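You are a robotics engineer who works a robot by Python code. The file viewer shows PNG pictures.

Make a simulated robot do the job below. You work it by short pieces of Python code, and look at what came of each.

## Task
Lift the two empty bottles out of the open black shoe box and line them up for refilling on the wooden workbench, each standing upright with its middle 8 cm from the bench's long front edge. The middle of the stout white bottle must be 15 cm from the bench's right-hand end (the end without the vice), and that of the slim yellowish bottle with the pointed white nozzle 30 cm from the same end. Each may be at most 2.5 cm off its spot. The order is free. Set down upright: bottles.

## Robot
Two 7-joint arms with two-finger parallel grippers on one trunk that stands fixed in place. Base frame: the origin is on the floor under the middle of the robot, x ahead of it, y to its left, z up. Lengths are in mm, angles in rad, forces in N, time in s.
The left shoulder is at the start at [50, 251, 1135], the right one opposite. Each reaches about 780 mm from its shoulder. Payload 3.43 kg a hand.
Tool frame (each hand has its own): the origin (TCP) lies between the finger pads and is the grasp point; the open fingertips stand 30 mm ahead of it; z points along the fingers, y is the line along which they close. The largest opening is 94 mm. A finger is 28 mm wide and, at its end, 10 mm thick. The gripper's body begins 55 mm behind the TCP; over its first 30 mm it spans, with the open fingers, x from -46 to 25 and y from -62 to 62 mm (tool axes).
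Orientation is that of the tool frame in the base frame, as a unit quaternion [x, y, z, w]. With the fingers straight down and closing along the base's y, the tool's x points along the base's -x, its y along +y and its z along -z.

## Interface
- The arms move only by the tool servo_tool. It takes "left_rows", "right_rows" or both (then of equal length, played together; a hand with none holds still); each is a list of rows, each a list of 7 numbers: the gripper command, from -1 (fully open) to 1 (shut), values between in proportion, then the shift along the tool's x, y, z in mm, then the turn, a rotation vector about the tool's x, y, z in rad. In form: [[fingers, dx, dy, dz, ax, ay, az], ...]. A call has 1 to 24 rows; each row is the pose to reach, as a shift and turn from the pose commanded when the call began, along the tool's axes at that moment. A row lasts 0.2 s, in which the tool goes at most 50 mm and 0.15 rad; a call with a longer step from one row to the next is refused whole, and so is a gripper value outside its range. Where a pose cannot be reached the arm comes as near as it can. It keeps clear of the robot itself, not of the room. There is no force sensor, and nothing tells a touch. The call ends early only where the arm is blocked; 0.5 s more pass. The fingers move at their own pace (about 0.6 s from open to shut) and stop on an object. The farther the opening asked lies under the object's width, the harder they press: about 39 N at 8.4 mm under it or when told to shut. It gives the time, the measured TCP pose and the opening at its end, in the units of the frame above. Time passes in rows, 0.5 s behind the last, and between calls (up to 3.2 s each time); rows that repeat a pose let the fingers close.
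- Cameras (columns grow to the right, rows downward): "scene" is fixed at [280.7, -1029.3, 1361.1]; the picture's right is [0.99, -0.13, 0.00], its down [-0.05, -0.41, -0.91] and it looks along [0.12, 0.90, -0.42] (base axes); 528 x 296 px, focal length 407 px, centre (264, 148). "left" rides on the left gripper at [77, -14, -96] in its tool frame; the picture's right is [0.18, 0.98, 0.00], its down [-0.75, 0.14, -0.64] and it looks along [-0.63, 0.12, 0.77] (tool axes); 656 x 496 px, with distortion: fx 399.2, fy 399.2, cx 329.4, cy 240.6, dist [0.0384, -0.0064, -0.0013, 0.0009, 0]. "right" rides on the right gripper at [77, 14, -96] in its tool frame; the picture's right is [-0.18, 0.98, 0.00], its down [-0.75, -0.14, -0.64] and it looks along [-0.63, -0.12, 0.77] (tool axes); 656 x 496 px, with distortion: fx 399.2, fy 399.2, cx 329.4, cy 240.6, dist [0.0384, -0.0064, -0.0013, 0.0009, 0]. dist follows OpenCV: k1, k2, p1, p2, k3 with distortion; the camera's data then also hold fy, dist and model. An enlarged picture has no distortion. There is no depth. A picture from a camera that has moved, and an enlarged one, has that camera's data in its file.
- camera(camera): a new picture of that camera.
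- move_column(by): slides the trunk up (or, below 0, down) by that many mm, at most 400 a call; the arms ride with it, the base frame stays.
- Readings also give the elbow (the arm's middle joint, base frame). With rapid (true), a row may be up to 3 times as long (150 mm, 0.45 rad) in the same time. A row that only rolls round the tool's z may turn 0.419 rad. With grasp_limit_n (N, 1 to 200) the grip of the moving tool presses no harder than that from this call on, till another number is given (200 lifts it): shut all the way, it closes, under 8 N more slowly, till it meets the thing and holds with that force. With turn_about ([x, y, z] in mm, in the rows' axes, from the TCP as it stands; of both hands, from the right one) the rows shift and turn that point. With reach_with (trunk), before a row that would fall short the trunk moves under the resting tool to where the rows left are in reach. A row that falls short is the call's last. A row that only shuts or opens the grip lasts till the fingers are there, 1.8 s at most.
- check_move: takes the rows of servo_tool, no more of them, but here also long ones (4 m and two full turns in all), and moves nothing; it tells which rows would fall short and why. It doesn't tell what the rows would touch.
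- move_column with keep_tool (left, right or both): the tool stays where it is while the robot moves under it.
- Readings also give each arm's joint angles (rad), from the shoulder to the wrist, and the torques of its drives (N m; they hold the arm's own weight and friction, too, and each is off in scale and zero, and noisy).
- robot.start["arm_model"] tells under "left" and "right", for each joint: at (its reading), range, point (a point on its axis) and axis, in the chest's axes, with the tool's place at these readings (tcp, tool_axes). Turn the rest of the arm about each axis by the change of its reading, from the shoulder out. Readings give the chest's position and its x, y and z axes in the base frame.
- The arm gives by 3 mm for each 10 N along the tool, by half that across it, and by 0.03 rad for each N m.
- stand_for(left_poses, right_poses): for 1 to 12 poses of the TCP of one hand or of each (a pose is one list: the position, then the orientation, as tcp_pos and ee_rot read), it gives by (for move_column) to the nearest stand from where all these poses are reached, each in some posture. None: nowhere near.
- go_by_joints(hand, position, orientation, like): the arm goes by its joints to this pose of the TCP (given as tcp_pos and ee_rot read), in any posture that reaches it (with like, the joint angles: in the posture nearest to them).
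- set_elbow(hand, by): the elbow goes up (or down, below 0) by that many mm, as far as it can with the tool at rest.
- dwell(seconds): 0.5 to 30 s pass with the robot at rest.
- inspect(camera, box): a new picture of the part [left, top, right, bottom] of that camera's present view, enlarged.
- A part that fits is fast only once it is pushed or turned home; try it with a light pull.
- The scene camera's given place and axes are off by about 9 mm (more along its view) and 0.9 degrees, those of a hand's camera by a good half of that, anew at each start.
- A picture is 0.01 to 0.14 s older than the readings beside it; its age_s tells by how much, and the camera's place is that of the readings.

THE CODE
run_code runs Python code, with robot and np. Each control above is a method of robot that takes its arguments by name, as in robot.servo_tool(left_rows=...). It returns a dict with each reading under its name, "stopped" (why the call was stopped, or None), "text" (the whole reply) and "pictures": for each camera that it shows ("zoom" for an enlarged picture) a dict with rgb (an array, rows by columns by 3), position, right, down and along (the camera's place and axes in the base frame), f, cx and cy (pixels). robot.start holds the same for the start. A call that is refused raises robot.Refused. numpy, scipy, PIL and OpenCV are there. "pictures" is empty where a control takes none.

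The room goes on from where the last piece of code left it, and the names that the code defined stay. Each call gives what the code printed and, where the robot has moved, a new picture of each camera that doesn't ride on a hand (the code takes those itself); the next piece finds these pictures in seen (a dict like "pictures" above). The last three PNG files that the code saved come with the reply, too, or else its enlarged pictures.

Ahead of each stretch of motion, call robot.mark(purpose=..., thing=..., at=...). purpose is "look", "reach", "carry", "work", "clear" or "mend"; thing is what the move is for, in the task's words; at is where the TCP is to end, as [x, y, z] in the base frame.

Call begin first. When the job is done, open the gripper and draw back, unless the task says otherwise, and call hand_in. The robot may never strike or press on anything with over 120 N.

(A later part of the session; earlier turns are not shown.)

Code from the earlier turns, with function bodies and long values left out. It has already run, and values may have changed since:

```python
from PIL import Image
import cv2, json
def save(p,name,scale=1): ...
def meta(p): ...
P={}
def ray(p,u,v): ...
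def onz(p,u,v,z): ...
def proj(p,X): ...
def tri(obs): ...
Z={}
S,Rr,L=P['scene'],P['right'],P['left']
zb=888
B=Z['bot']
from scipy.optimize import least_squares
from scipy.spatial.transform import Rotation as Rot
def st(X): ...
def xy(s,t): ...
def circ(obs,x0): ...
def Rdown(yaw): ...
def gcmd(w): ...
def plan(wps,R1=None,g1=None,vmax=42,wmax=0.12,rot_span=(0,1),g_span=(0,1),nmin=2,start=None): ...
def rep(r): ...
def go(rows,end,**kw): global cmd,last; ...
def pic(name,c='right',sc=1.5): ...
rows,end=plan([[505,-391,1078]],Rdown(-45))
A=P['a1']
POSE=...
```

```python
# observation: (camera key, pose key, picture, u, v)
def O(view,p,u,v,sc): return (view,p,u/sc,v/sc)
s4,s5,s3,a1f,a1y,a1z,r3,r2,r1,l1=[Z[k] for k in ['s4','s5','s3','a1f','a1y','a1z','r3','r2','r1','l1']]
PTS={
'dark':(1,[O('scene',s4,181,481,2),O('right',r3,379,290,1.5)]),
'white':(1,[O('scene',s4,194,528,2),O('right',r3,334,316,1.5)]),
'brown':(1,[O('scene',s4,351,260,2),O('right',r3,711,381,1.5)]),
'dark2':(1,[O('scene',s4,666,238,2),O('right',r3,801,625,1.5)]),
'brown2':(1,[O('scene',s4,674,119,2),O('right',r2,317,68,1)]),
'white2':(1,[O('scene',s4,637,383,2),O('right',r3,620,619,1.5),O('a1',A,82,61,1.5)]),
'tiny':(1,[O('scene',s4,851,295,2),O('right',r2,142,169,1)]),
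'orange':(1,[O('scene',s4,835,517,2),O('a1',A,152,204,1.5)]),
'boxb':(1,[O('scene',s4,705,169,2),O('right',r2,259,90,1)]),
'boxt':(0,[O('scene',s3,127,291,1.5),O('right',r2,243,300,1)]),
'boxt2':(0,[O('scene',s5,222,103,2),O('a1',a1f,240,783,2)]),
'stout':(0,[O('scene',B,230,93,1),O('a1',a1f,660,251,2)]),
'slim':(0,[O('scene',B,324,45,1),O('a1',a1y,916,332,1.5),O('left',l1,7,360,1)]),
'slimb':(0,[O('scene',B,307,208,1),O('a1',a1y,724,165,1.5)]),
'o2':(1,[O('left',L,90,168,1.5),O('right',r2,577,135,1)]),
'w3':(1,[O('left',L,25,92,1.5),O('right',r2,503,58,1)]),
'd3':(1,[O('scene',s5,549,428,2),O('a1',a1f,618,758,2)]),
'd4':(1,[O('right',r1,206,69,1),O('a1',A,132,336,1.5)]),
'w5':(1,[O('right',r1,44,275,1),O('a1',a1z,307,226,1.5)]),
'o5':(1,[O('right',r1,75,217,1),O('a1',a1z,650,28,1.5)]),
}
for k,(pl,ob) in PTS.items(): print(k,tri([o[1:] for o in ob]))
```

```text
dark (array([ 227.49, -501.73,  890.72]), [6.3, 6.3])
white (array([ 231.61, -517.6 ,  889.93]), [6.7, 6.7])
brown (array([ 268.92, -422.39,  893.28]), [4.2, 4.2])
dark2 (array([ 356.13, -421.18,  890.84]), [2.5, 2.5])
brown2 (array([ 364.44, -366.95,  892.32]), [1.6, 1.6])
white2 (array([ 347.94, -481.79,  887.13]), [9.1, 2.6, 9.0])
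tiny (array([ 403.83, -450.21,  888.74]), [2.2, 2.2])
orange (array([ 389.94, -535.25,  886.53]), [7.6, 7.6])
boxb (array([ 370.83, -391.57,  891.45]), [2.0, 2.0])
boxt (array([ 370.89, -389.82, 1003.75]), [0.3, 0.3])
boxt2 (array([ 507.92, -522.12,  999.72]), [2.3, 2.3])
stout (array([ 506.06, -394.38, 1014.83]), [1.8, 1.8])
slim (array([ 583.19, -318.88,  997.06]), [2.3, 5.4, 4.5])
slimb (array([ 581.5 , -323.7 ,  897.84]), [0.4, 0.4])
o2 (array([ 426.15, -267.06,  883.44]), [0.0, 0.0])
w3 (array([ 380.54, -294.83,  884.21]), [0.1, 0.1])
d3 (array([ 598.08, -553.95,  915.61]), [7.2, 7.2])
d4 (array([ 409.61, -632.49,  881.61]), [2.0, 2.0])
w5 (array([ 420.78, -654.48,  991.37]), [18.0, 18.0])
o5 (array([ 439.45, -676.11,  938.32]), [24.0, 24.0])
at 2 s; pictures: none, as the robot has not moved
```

```python
for k in ['d3','w5','o5']: PTS.pop(k,None)
def camkey(view): return 'scene' if view=='scene' else ('left' if view=='left' else 'right')
def corr(view,p,q):
    # q: dict cam->6 vector, in the tool frame (hands) or base frame (scene)
    e=q[camkey(view)]
    Rt=Rot.identity() if view=='scene' else POSE[view][1]
    dR=Rot.from_rotvec(Rt.apply(e[3:])/1000.)
    n=dict(p); n['position']=np.array(p['position'])+Rt.apply(e[:3])
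    for k in ['right','down','along']: n[k]=dR.apply(np.array(p[k],float))
    return n
def T(view,x): return POSE[view][0]+POSE[view][1].apply(x)
KNOWN=[(O('scene',s3,323,229,1.5),T('a1',[0,-57,30]),2.0),(O('scene',s3,416,165,1.5),T('a1',[0,47,30]),2.0),(O('scene',S,538,404,3),T('right',[0,-57,30]),2.5)]
TIPS=[(O('a1',a1f,180,383,2),[1,-47]),(O('a1',a1f,272,585,2),[-1,-47]),(O('a1',a1f,1132,220,2),[1,47]),(O('a1',a1f,1133,460,2),[-1,47])]
def BA(verbose=True):
    keys=list(PTS)
    x0=np.r_[np.zeros(18),888,12,np.concatenate([tri([o[1:] for o in PTS[k][1]])[0] for k in keys])]
    def unpack(x): return {'scene':x[:6],'right':x[6:12],'left':x[12:18]},x[18],x[19],x[20:].reshape(-1,3)
    def res(o,X,q):
        p=corr(o[0],o[1],q); oo,d=ray(p,o[2],o[3]); w=X-oo; e=w-d*(w@d); return np.array([e@p['right'],e@p['down']])
    def f(x,det=False):
        q,z,w,X=unpack(x); out=[]
        for k,Xi in zip(keys,X):
            pl,ob=PTS[k]
            if pl: out.append([(Xi[2]-z)/0.3])
            rr=[res(o,Xi,q) for o in ob]; out+= [r/1.2 for r in rr]
            if det: print(k,Xi,st(Xi),[round(float(np.linalg.norm(r)),1) for r in rr])
        for o,Xk,sg in KNOWN:
            r=res(o,Xk,q); out.append(r/sg)
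            if det: print('known',r)
        for o,(sx,y) in TIPS:
            r=res(o,T(o[0],[sx*w,y,30]),q); out.append(r/1.5)
            if det: print('tip',r)
        out+= [q['scene'][:3]/7,q['scene'][3:]/11,q['right'][:3]/3.5,q['right'][3:]/6,q['left'][:3]/3.5,q['left'][3:]/6]
        return np.concatenate(out)
    r=least_squares(f,x0,loss='soft_l1',f_scale=2.0)
    q,z,w,X=unpack(r.x)
    if verbose: f(r.x,True); print(q,'z',z,'w',w,'sd z',np.sqrt(np.linalg.inv(r.jac.T@r.jac)[18,18]))
    return q,z,dict(zip(keys,X))
Q,zb,XX=BA()
def onb(view,p,u,v,sc=1,z=None): return onz(corr(view,p,Q),u/sc,v/sc,zb if z is None else z)
for u,v in [(0,233),(272,478)]: print('end',st(onb('a1',a1z,u,v,1.5)))
for u,v in [(210,0),(600,235),(975,465)]: print('front',st(onb('right',r3,u,v,1.5)))
for u,v in [(0,434),(400,165),(640,3)]: print('front scene',st(onb('scene',s4,u,v,2)))
for (u,v) in [(1110,389),(1228,306),(1375,287),(1550,317)]: print(st(onb('scene',S,u,v,3)))
```

```text
dark [ 227.35 -507.77  879.62] [-198.29  519.81] [0.0, 0.0]
white [ 231.53 -524.02  879.61] [-206.82  534.25] [0.2, 0.2]
brown [ 269.75 -425.93  879.63] [-110.44  491.92] [0.2, 0.2]
dark2 [ 358.1  -424.62  879.62] [-47.04 553.47] [0.0, 0.0]
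brown2 [ 366.82 -368.31  879.62] [ -1.05 519.81] [0.1, 0.1]
white2 [ 344.49 -483.67  879.61] [-98.41 585.59] [0.6, 0.1, 0.8]
tiny [ 405.77 -454.35  879.62] [-34.35 608.2 ] [0.2, 0.2]
orange [ 387.96 -536.41  879.61] [-104.97  653.63] [0.4, 0.5]
boxb [ 373.12 -393.9   879.62] [-14.7  542.37] [0.1, 0.2]
boxt [ 373.23 -393.04  994.5 ] [-14.01 541.83] [0.5, 0.5]
boxt2 [ 506.69 -525.54  994.48] [-13.33 729.9 ] [0.0, 0.0]
stout [ 506.16 -393.38 1004.96] [ 79.75 636.07] [0.5, 0.5]
slim [ 582.81 -316.65  989.98] [188.21 636.01] [0.3, 0.3, 0.4]
slimb [ 584.69 -316.68  884.45] [189.51 637.37] [0.9, 0.9]
o2 [ 421.57 -266.01  879.62] [110.   486.19] [0.1, 0.1]
w3 [ 376.11 -294.    879.62] [ 58.06 473.84] [0.2, 0.1]
d4 [ 401.09 -633.5   879.6 ] [-164.34  731.57] [0.4, 0.5]
known [-1.62 -0.01]
known [-1.92  0.35]
known [-0.99  0.55]
tip [0.21 0.09]
tip [0.6  0.35]
tip [0.38 0.3 ]
tip [ 0.19 -0.05]
{'scene': array([  5.67,   5.01,  -7.63, -10.37, -13.35,  12.34]), 'right': array([ 7.44,  2.25, -3.79,  1.88,  6.36,  5.12]), 'left': array([ 2.02,  0.08,  2.69, -2.8 ,  4.22,  2.62])} z 879.617475299753 w 13.61567434774917 sd z 1.7017216470679604
end [-343.18  833.64]
end [-342.51  910.41]
front [-252.88  472.35]
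front [-153.5   471.37]
front [-31.85 471.29]
front scene [-216.02  471.72]
front scene [-70.21 471.89]
front scene [ 41.38 471.8 ]
[586.89 472.59]
[929.49 467.88]
[1131.15  585.54]
[1146.78  782.54]
at 2 s; pictures: none, as the robot has not moved
```

```python
robot.mark(purpose='reach',thing='stout white bottle',at=[506,-393,966])
rows,end=plan([[505.5,-393.4,966]],vmax=32)
rows.append([1.0]+rows[-1][1:]); end['g']=1.0
print(len(rows))
go(rows,end,grasp_limit_n=15); pic('g1')
r=robot.inspect(camera='scene',box=[295,110,405,225]); save(r['pictures']['zoom'],'z.png',1.5)
```

```text
7
t 6.0 stopped None tcp [506.5, -394.0, 965.5] rot [0.38, 0.925, -0.001, -0.001] open 62.7 
 joints [-0.918, 2.403, 0.518, 1.372, -0.949, 1.171, -2.112] elbow [240.5, -445.1, 1257.6] chest [-1.7, -0.8, 1134.5] 
 tq [13.75, 4.29, 4.19, -2.6, -0.07, 0.03, -0.04] left [279.3, -2.2, 1203.5]
 err [ 1.  -0.6 -0.5] ang [-1.08  2.61  5.82]
at 6 s; pictures: scene, g1.png, z.png
```

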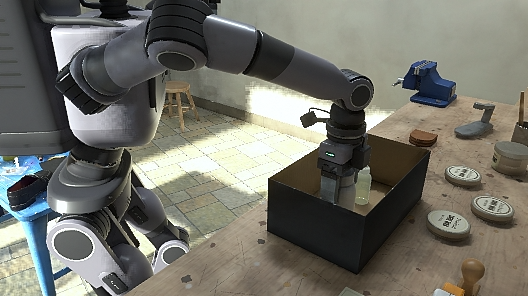

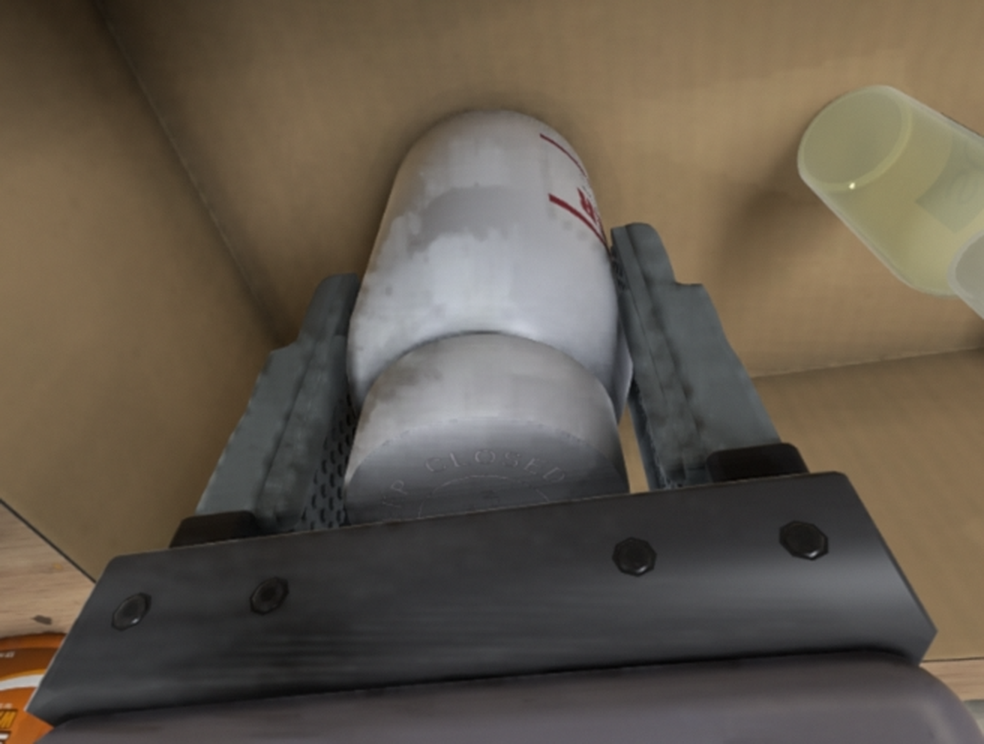

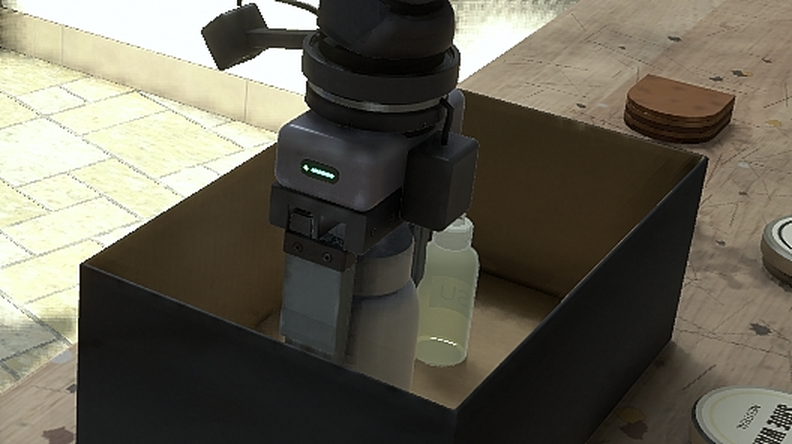

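```python
POSE['g1']=(np.array(last['right_tcp_pos']),Rot.from_quat(last['right_ee_rot']))
def W(s,t,z): return list(xy(s,t))+[z]
rows,end=plan([[505.5,-393.4,1070],W(45,625,1108),W(-65,590,1106),W(-178,556,1050),W(-193,551.5,1000)],Rdown(-90),rot_span=(0.25,0.95))
print(len(rows)); ck=robot.check_move(right_rows=rows); print(ck['text'])
if 'every row is in reach' in ck['text']:
    robot.mark(purpose='carry',thing='stout white bottle',at=W(-193,551.5,963))
    go(rows,end); pic('c1'); POSE['c1']=(np.array(last['right_tcp_pos']),Rot.from_quat(last['right_ee_rot']))
```

```text
13
every row is in reach
t 9.5 stopped None tcp [258.0, -525.3, 999.1] rot [0.706, 0.708, -0.001, 0.001] open 19.4 
 joints [0.688, 2.096, -0.829, 2.012, -1.236, 1.344, -1.536] elbow [-22.9, -517.6, 1249.1] chest [0.0, -0.7, 1133.7] 
 tq [3.27, 8.69, 5.33, -2.08, 0.01, 0.16, -0.11] left [279.3, -2.2, 1203.5]
 err [ 4.5   1.14 -0.9 ] ang [-2.83 -0.    2.83]
at 10 s; pictures: scene, c1.png
```

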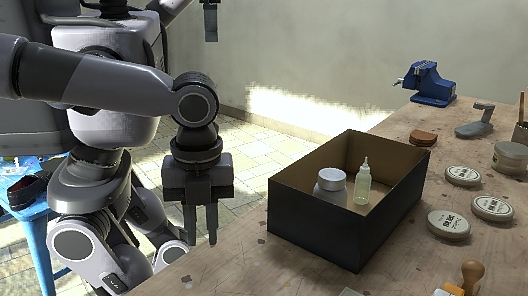

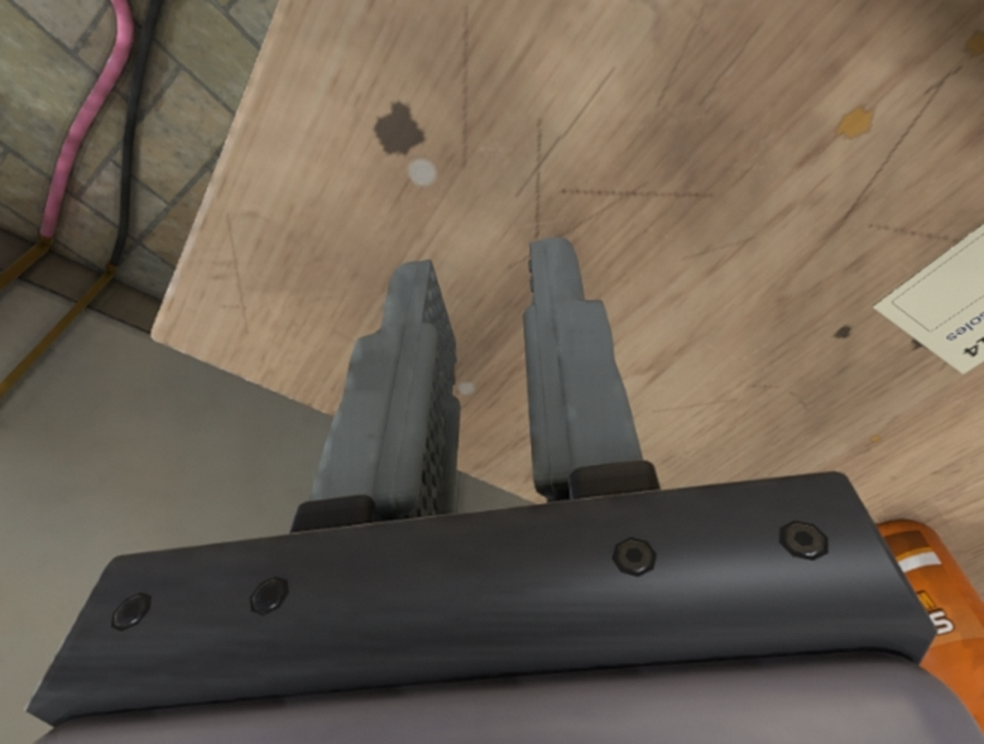

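```python
for n,c,b in [('m1','scene',[255,115,445,285]),('m2','scene',[295,145,385,225]),('m3','right',[60,120,400,380])]:
    r=robot.inspect(camera=c,box=b); Z[n]=r['pictures']['zoom']; save(Z[n],n+'.png',2)
print(r['text'])
print(last['text'])
print(np.array(rows))
```

```text
1.94 times; it has an f, cx and cy of its own
t: 9.5
left_tcp_pos: [279.3, -2.2, 1203.5]
left_ee_rot: [-0.001, 1.0, -0.001, 0.0]
left_opening: 94.1
left_joint angles: [2.267, 0.159, -1.4, 1.635, -0.85, 1.759, -1.529]
left_joint torques: [9.73, 2.86, 4.61, -3.32, -0.03, -0.12, -0.03]
left_elbow: [277.1, 278.5, 1324.7]
right_tcp_pos: [258.0, -525.3, 999.1]
right_ee_rot: [0.706, 0.708, -0.001, 0.001]
right_opening: 19.4
right_joint angles: [0.688, 2.096, -0.829, 2.012, -1.236, 1.344, -1.536]
right_joint torques: [3.27, 8.69, 5.33, -2.08, 0.01, 0.16, -0.11]
right_elbow: [-22.9, -517.6, 1249.1]
right joints allow a turn about the tool's z of: [4.887, -1.396]
trunk travel left (down, up): [-350.0, 82.0]
chest position: [0.0, -0.7, 1133.7]
chest axes: [[1.0, 0.0, -0.0001], [0.0, 1.0, -0.0001], [0.0001, 0.0001, 1.0]]
[[   1.      0.      0.    -10.5     0.      0.      0.  ]
 [   1.      0.      0.    -41.99    0.      0.      0.  ]
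 [   1.      0.      0.    -83.98    0.      0.      0.  ]
 [   1.      2.58   -8.37 -123.77    0.      0.      0.03]
 [   1.     13.15  -42.3  -141.98    0.      0.      0.13]
 [   1.     25.94  -82.29 -141.55    0.      0.      0.23]
 [   1.     38.72 -122.28 -140.69    0.      0.      0.33]
 [   1.     51.13 -162.24 -137.84    0.      0.      0.43]
 [   1.     62.71 -200.61 -125.6     0.      0.      0.54]
 [   1.     73.23 -235.85 -105.51    0.      0.      0.64]
 [   1.     81.09 -262.19  -74.5     0.      0.      0.74]
 [   1.     83.67 -270.78  -44.38    0.      0.      0.79]
 [   1.     84.12 -272.27  -34.      0.      0.      0.79]]
at 10 s; pictures: m1.png, m2.png, m3.png
```

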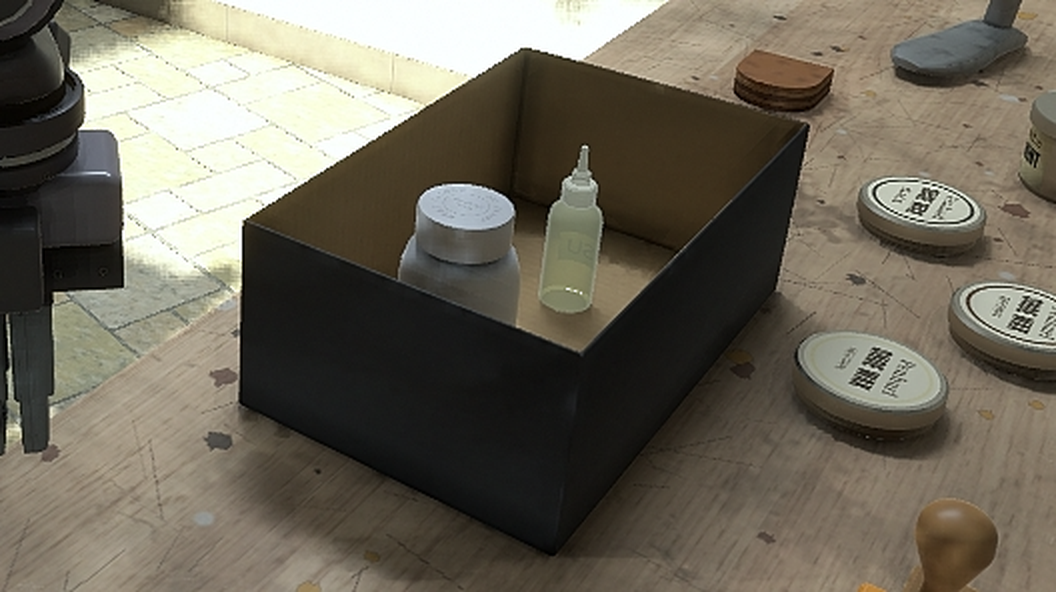

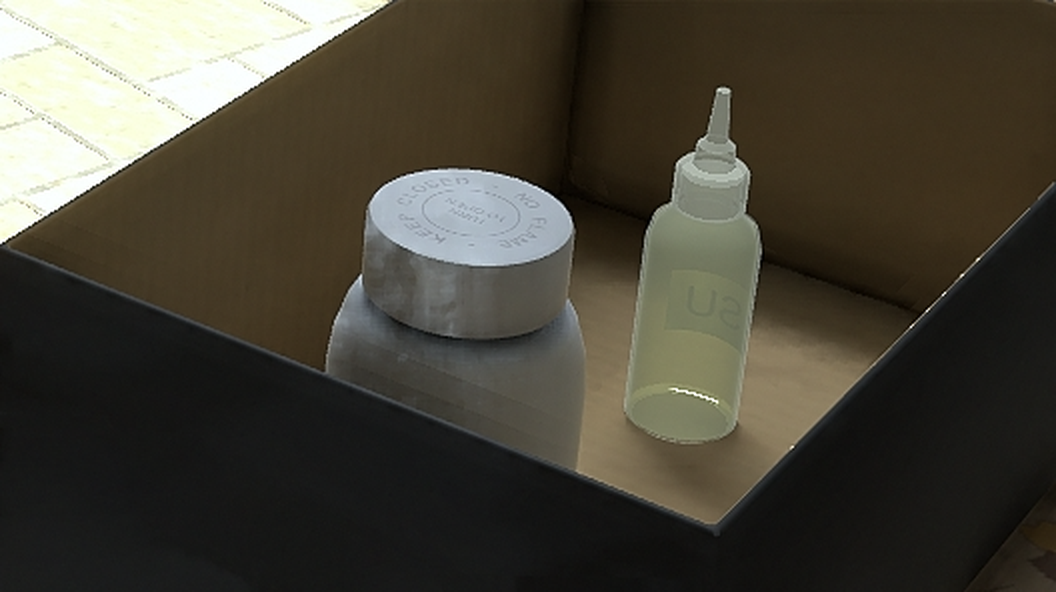

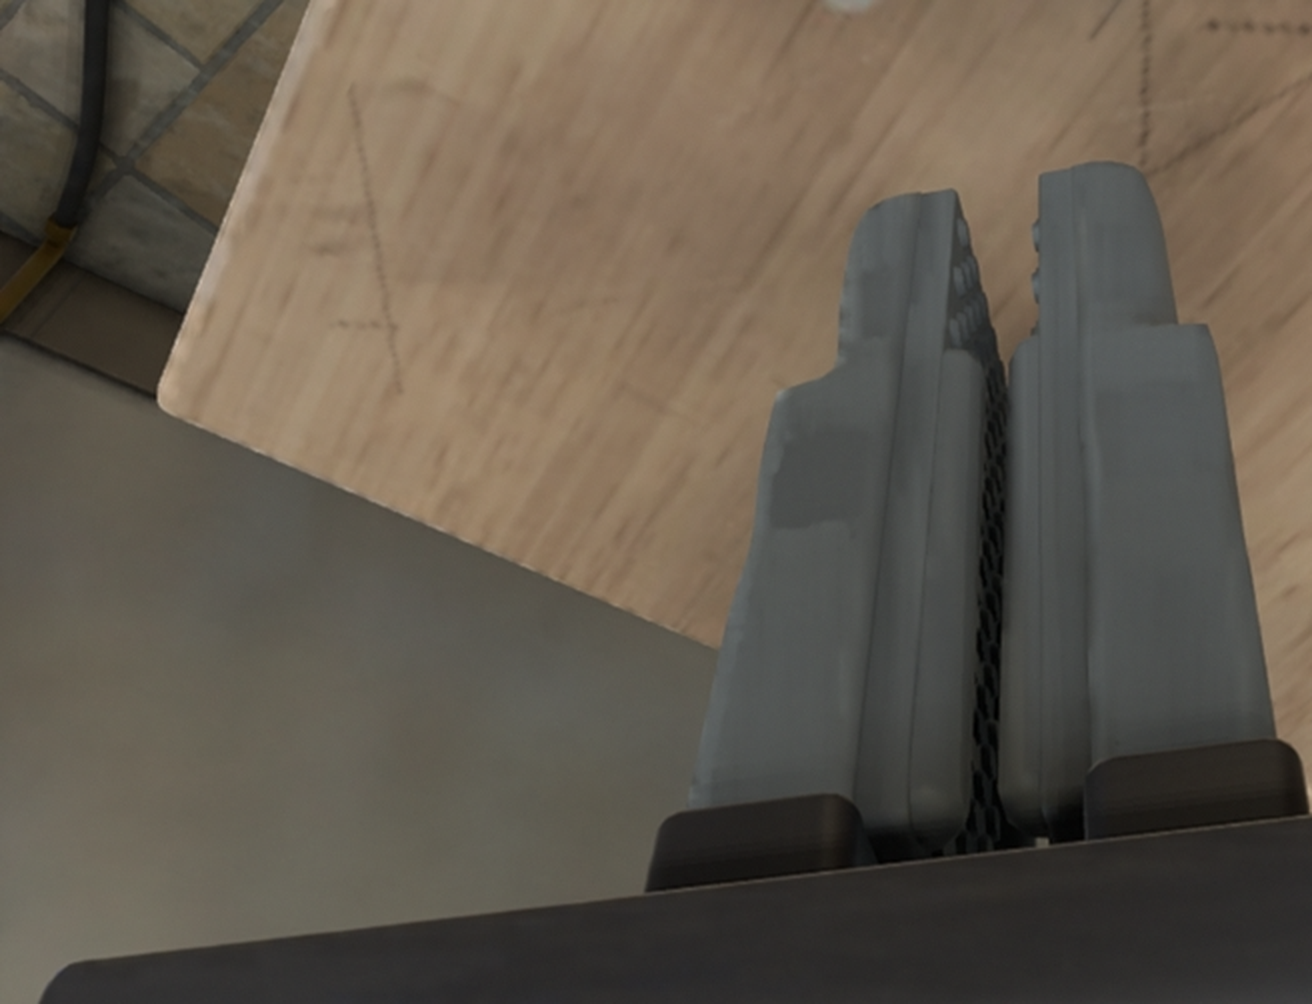

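```python
C1=P['c1']
PTS['dark'][1].append(O('c1',C1,399,129,1.5)); PTS['white'][1].append(O('c1',C1,422,172,1.5)); PTS['orange'][1].append(O('c1',C1,855,122,1.5)); PTS['d4'][1].append(O('c1',C1,843,331,1.5))
PTS['slimb'][1].append(O('g1',P['g1'],856,142,1.5))
Q,zb,XX=BA()
for u,v in [(278,0),(215,170),(152,335),(330,414),(530,498)]: print('c1 edge',st(onb('c1',C1,u,v,1.5)))
Xs=onb('scene',Z['m2'],470,216,2,z=XX['stout'][2]); print('stout now',Xs,st(Xs))
print('slim now',onb('scene',Z['m2'],724,89,2,z=XX['slim'][2]))
print('g1 base front',st(onb('g1',P['g1'],495,110,1.5,z=885)),'tcp',st(POSE['g1'][0]))
def overlay(view,p,c,prof,name,sc=3):
    pc=corr(view,p,Q); im=cv2.resize(np.asarray(p['rgb']).astype(np.uint8),None,fx=sc,fy=sc,interpolation=cv2.INTER_CUBIC)
    for z,r in prof:
        pts=np.array([proj(pc,[c[0]+r*np.cos(a),c[1]+r*np.sin(a),z]) for a in np.linspace(0,2*np.pi,90)])*sc
        cv2.polylines(im,[np.round(pts).astype(np.int32)],True,(255,0,0),1)
    Image.fromarray(im).save(name)
prof=[(1005,24.5),(983,24.5),(972,28),(962,31.5),(950,31.5),(885,31.5)]
overlay('scene',B,XX['stout'],prof,'o1.png'); overlay('g1',P['g1'],XX['stout'],prof,'o2.png',2); overlay('a1',a1y,XX['stout'],prof,'o3.png',2)
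```

```text
dark [ 226.28 -506.98  878.66] [-198.49  518.5 ] [0.1, 0.4, 0.4]
white [ 230.38 -523.54  878.66] [-207.29  533.1 ] [0.0, 0.4, 0.3]
brown [ 269.07 -425.26  878.67] [-110.44  490.97] [0.3, 0.3]
dark2 [ 357.73 -424.02  878.65] [-46.88 552.78] [0.1, 0.1]
brown2 [ 366.6  -367.54  878.65] [ -0.66 519.11] [0.1, 0.2]
white2 [ 343.91 -483.08  878.64] [-98.41 584.77] [0.5, 0.1, 0.7]
tiny [ 405.49 -453.88  878.65] [-34.22 607.67] [0.2, 0.2]
orange [ 387.35 -536.03  878.63] [-105.14  652.93] [0.2, 0.6, 0.3]
boxb [ 372.87 -393.23  878.66] [-14.4  541.71] [0.2, 0.2]
boxt [ 373.02 -392.65  994.17] [-13.88 541.4 ] [0.5, 0.5]
boxt2 [ 506.7  -525.57  993.94] [-13.34 729.92] [0.0, 0.0]
stout [ 506.42 -392.98 1004.39] [ 80.21 635.97] [0.5, 0.5]
slim [ 583.78 -315.69  989.08] [189.57 636.02] [0.4, 0.2, 0.3]
slimb [ 585.64 -315.39  882.71] [191.1  637.13] [0.9, 0.7, 0.3]
o2 [ 421.92 -264.84  878.66] [111.07 485.61] [0.1, 0.1]
w3 [ 376.31 -292.92  878.66] [ 58.97 473.22] [0.2, 0.2]
d4 [ 400.13 -633.24  878.62] [-164.83  730.7 ] [0.3, 0.9, 0.5]
known [-1.57 -0.17]
known [-2.15  0.13]
known [-0.45  0.83]
tip [0.19 0.33]
tip [0.58 0.59]
tip [-0.31  0.41]
tip [-0.48  0.05]
{'scene': array([  4.26,   3.92,  -6.5 , -10.98, -12.59,  10.47]), 'right': array([ 7.89,  2.45, -4.9 , -0.99,  8.4 ,  5.9 ]), 'left': array([ 2.15,  0.99,  2.71, -3.83,  4.28,  1.84])} z 878.6505791416121 w 13.690340312014097 sd z 1.4627316658356437
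c1 edge [-184.79  467.55]
c1 edge [-251.05  468.12]
c1 edge [-344.71  468.96]
c1 edge [-346.31  557.52]
c1 edge [-344.36  684.6 ]
stout now [ 485.96 -406.66 1004.39] [ 56.07 631.17]
slim now [ 584.01 -315.55  989.08]
g1 base front [ 85.52 606.19] tcp [ 79.55 636.75]
at 10 s; pictures: o1.png, o2.png, o3.png
```

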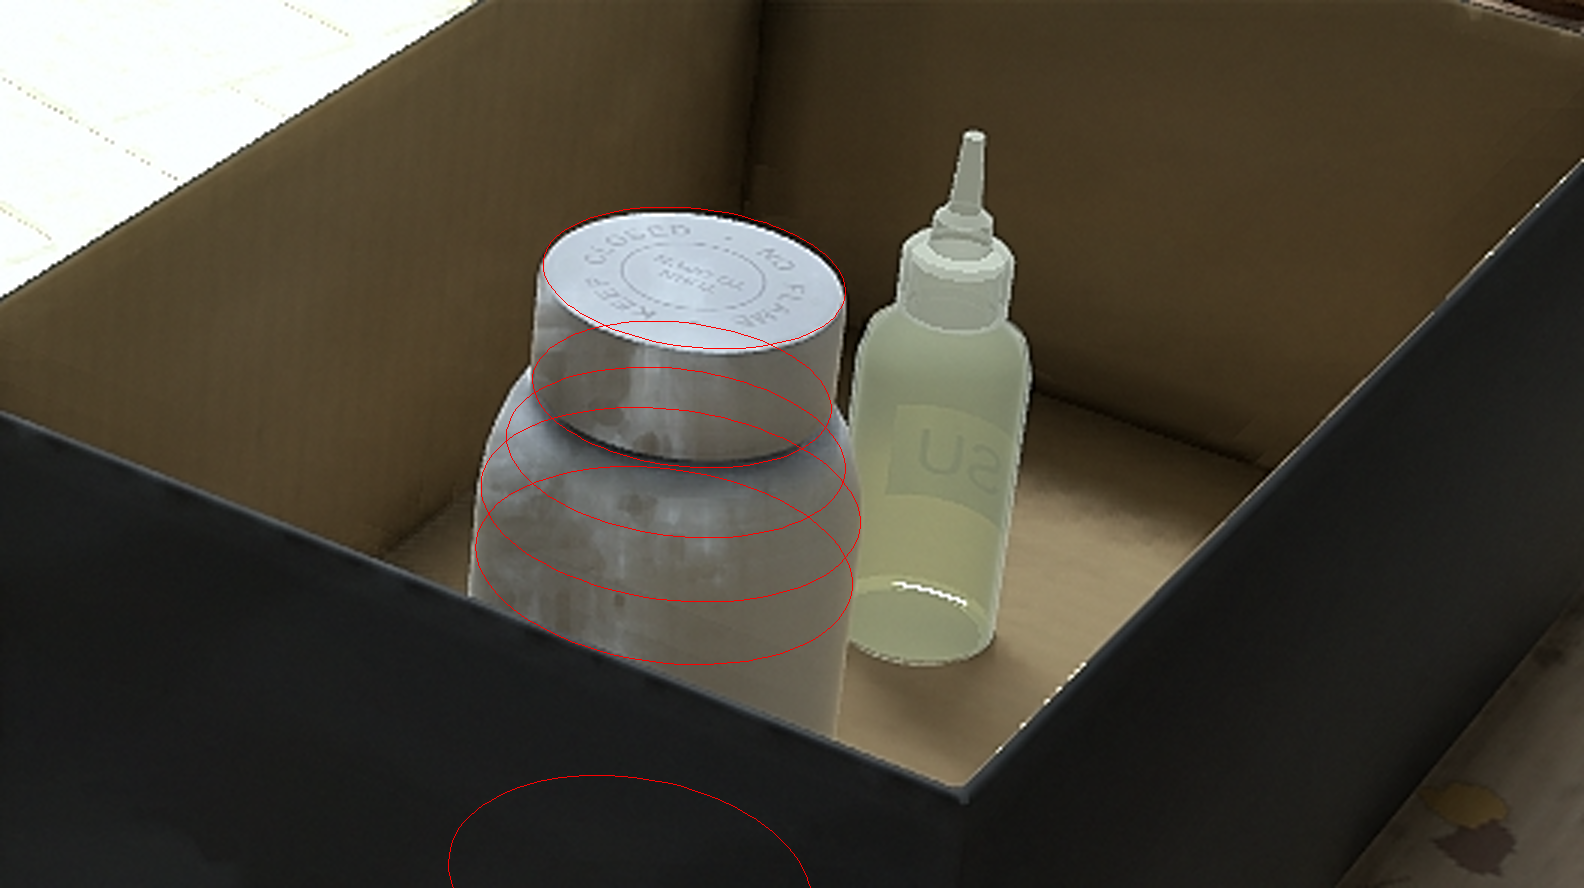

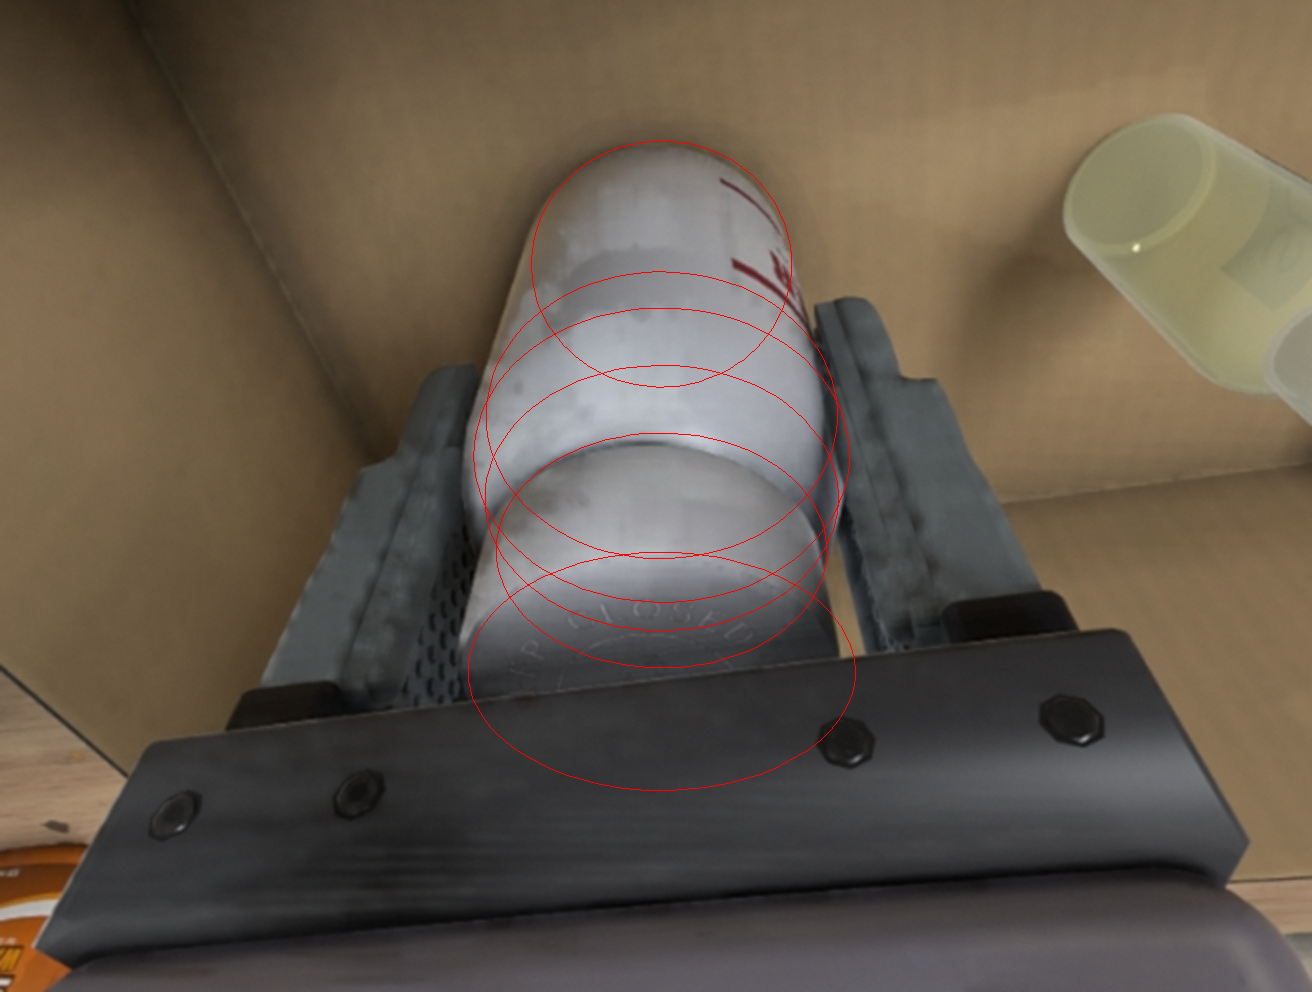

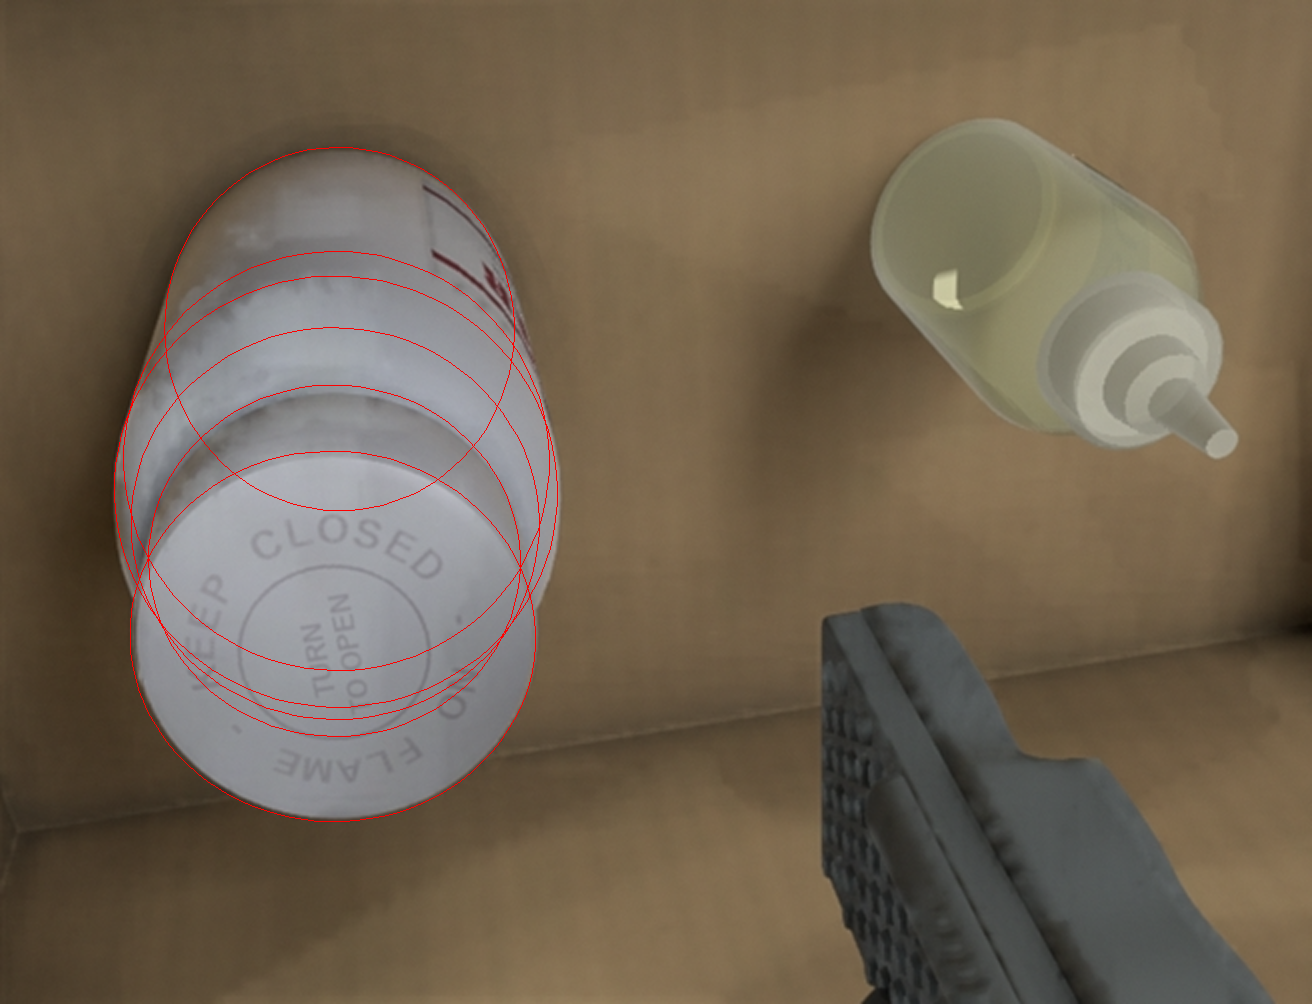

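```python
r=robot.camera(camera='right'); print({k:v for k,v in r.items() if k!='pictures'}); save(r['pictures']['right'],'now.png',1.5)
r=robot.inspect(camera='scene',box=[150,150,260,260]); save(r['pictures']['zoom'],'z.png',2)
r=robot.inspect(camera='scene',box=[305,155,375,215]); Z['m4']=r['pictures']['zoom']
overlay('scene',Z['m4'],Xs,[(1004.4,24.5),(984,24.5),(965,32),(950,32)],'o1.png',2)
```

```text
{'stopped': None, 'text': 'taken', 'taken': ''}
at 10 s; pictures: now.png, z.png, o1.png
```

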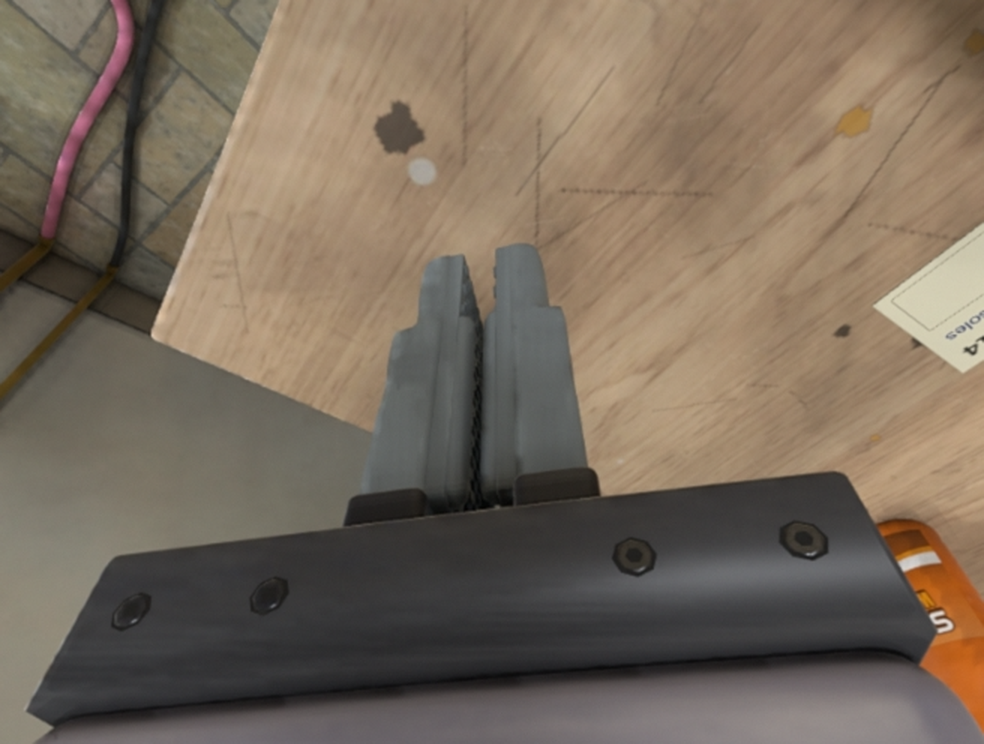

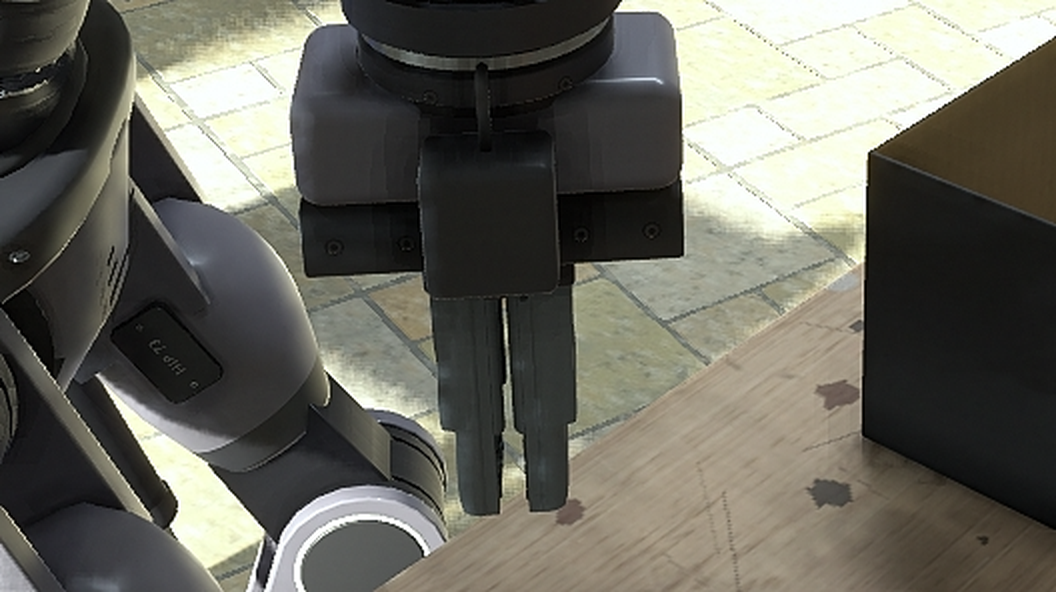

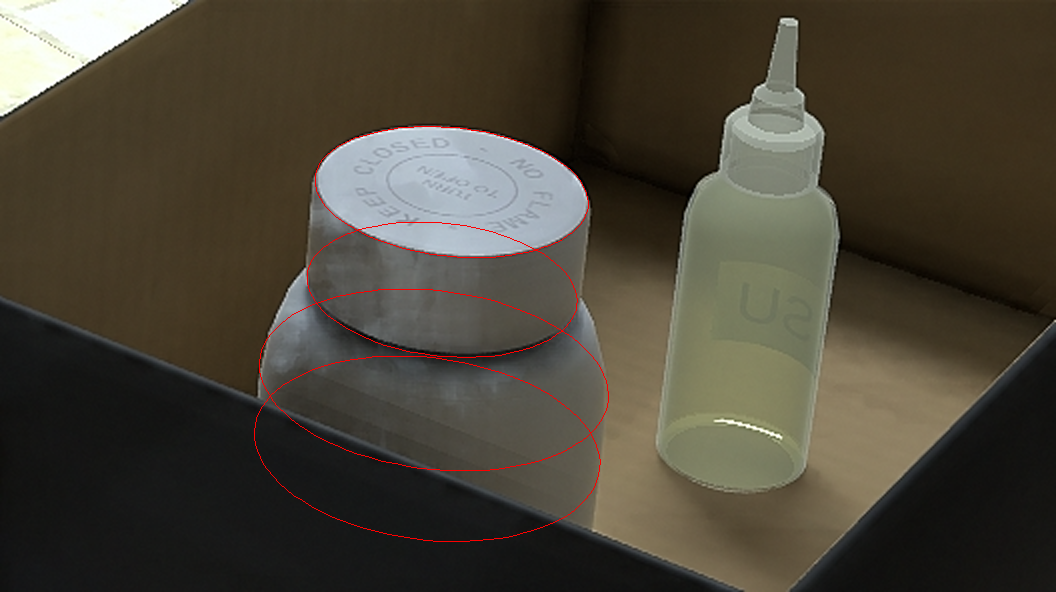

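```python
rows,end=plan([W(-165,562,1045),W(-70,592,1072),W(56,631,1062)],Rdown(-135),g1=-1.0,vmax=38,rot_span=(0.1,0.95),g_span=(0,0.4))
print(len(rows)); ck=robot.check_move(right_rows=rows); print(ck['text'])
if 'every row is in reach' in ck['text']:
    robot.mark(purpose='mend',thing='stout white bottle',at=W(56,631,956))
    go(rows,end,grasp_limit_n=200); pic('a2'); POSE['a2']=(np.array(last['right_tcp_pos']),Rot.from_quat(last['right_ee_rot']))
    overlay('a2',P['a2'],Xs,[(1004.4,24.5),(984,24.5),(965,32),(885,31.5)],'o1.png',2)
```

```text
10
every row is in reach
t 12.9 stopped None tcp [486.4, -406.0, 1062.3] rot [0.925, 0.381, 0.0, 0.001] open 93.9 
 joints [-0.679, 2.386, 0.485, 1.377, -0.894, 1.377, -0.576] elbow [206.7, -447.7, 1298.0] chest [0.0, -0.8, 1133.8] 
 tq [12.66, 5.06, 4.17, -3.02, -0.1, -0.04, -0.11] left [279.4, -2.2, 1203.6]
 err [0.62 0.59 0.3 ] ang [-1.85 -0.77 -3.97]
at 13 s; pictures: scene, a2.png, o1.png
```

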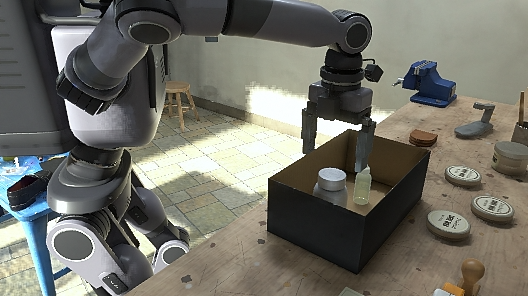

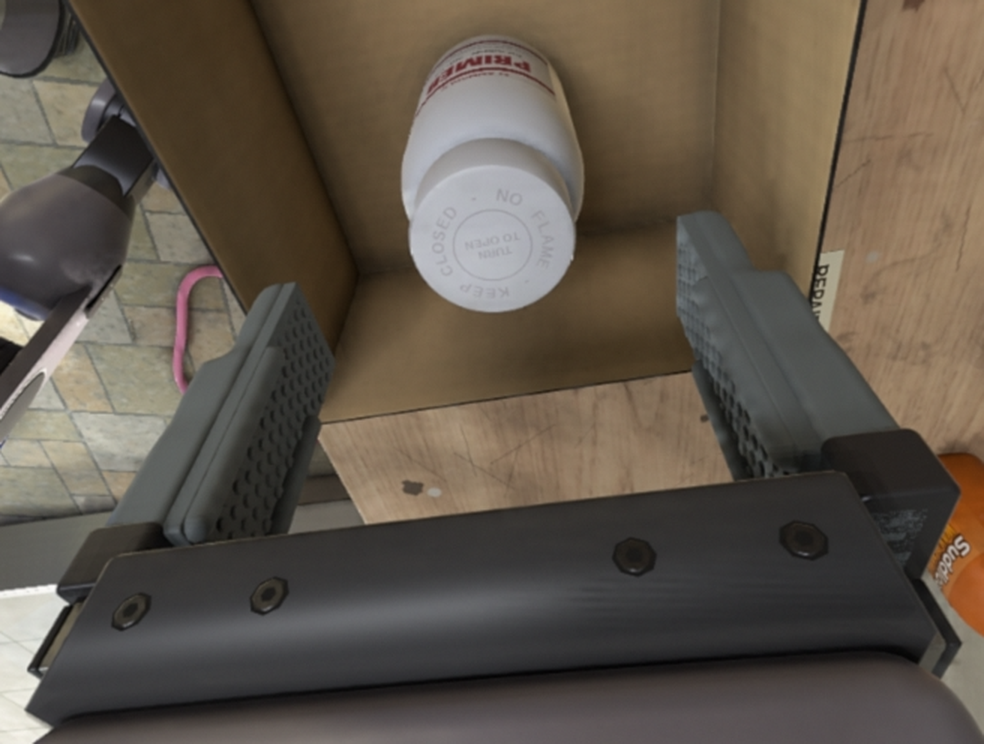

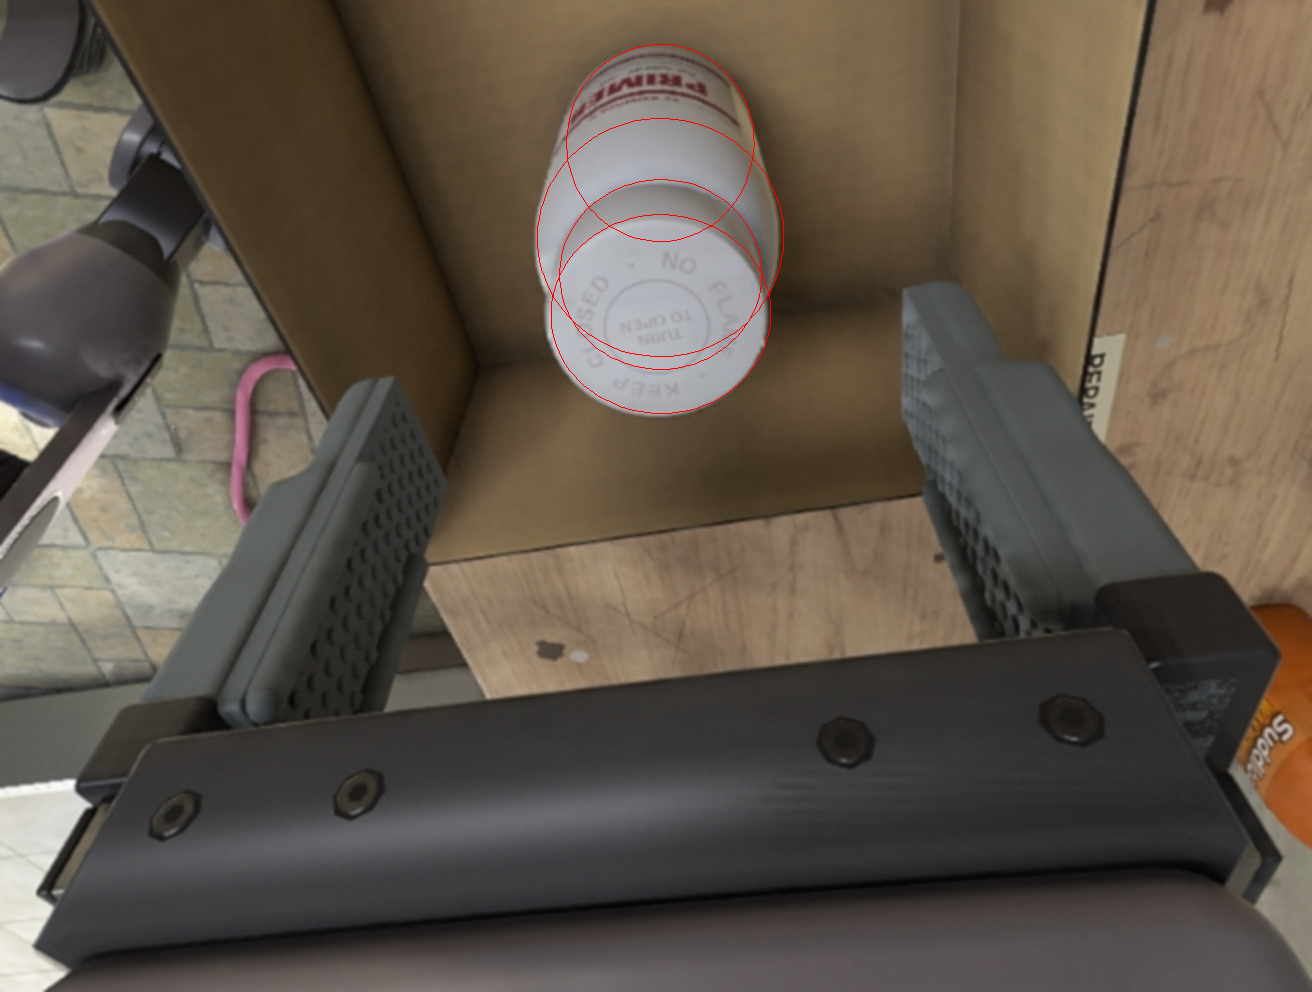

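```python
rows,end=plan([W(55.3,630.5,955.5)],vmax=32)
rows.append([1.0]+rows[-1][1:]); end['g']=1.0
go(rows,end); pic('g2'); POSE['g2']=(np.array(last['right_tcp_pos']),Rot.from_quat(last['right_ee_rot']))
r=robot.inspect(camera='scene',box=[275,110,405,225]); save(r['pictures']['zoom'],'z.png',2)
```

```text
t 15.7 stopped None tcp [485.6, -406.6, 955.0] rot [0.924, 0.382, -0.001, 0.001] open 63.0 
 joints [-0.86, 2.36, 0.433, 1.463, -0.962, 1.114, -0.536] elbow [227.8, -455.0, 1260.6] chest [0.0, -0.8, 1133.8] 
 tq [12.83, 4.69, 4.35, -2.78, -0.03, 0.06, -0.06] left [279.3, -2.3, 1203.5]
 err [ 0.67  0.13 -0.5 ] ang [-2.61  1.08 -1.36]
at 16 s; pictures: scene, g2.png, z.png
```

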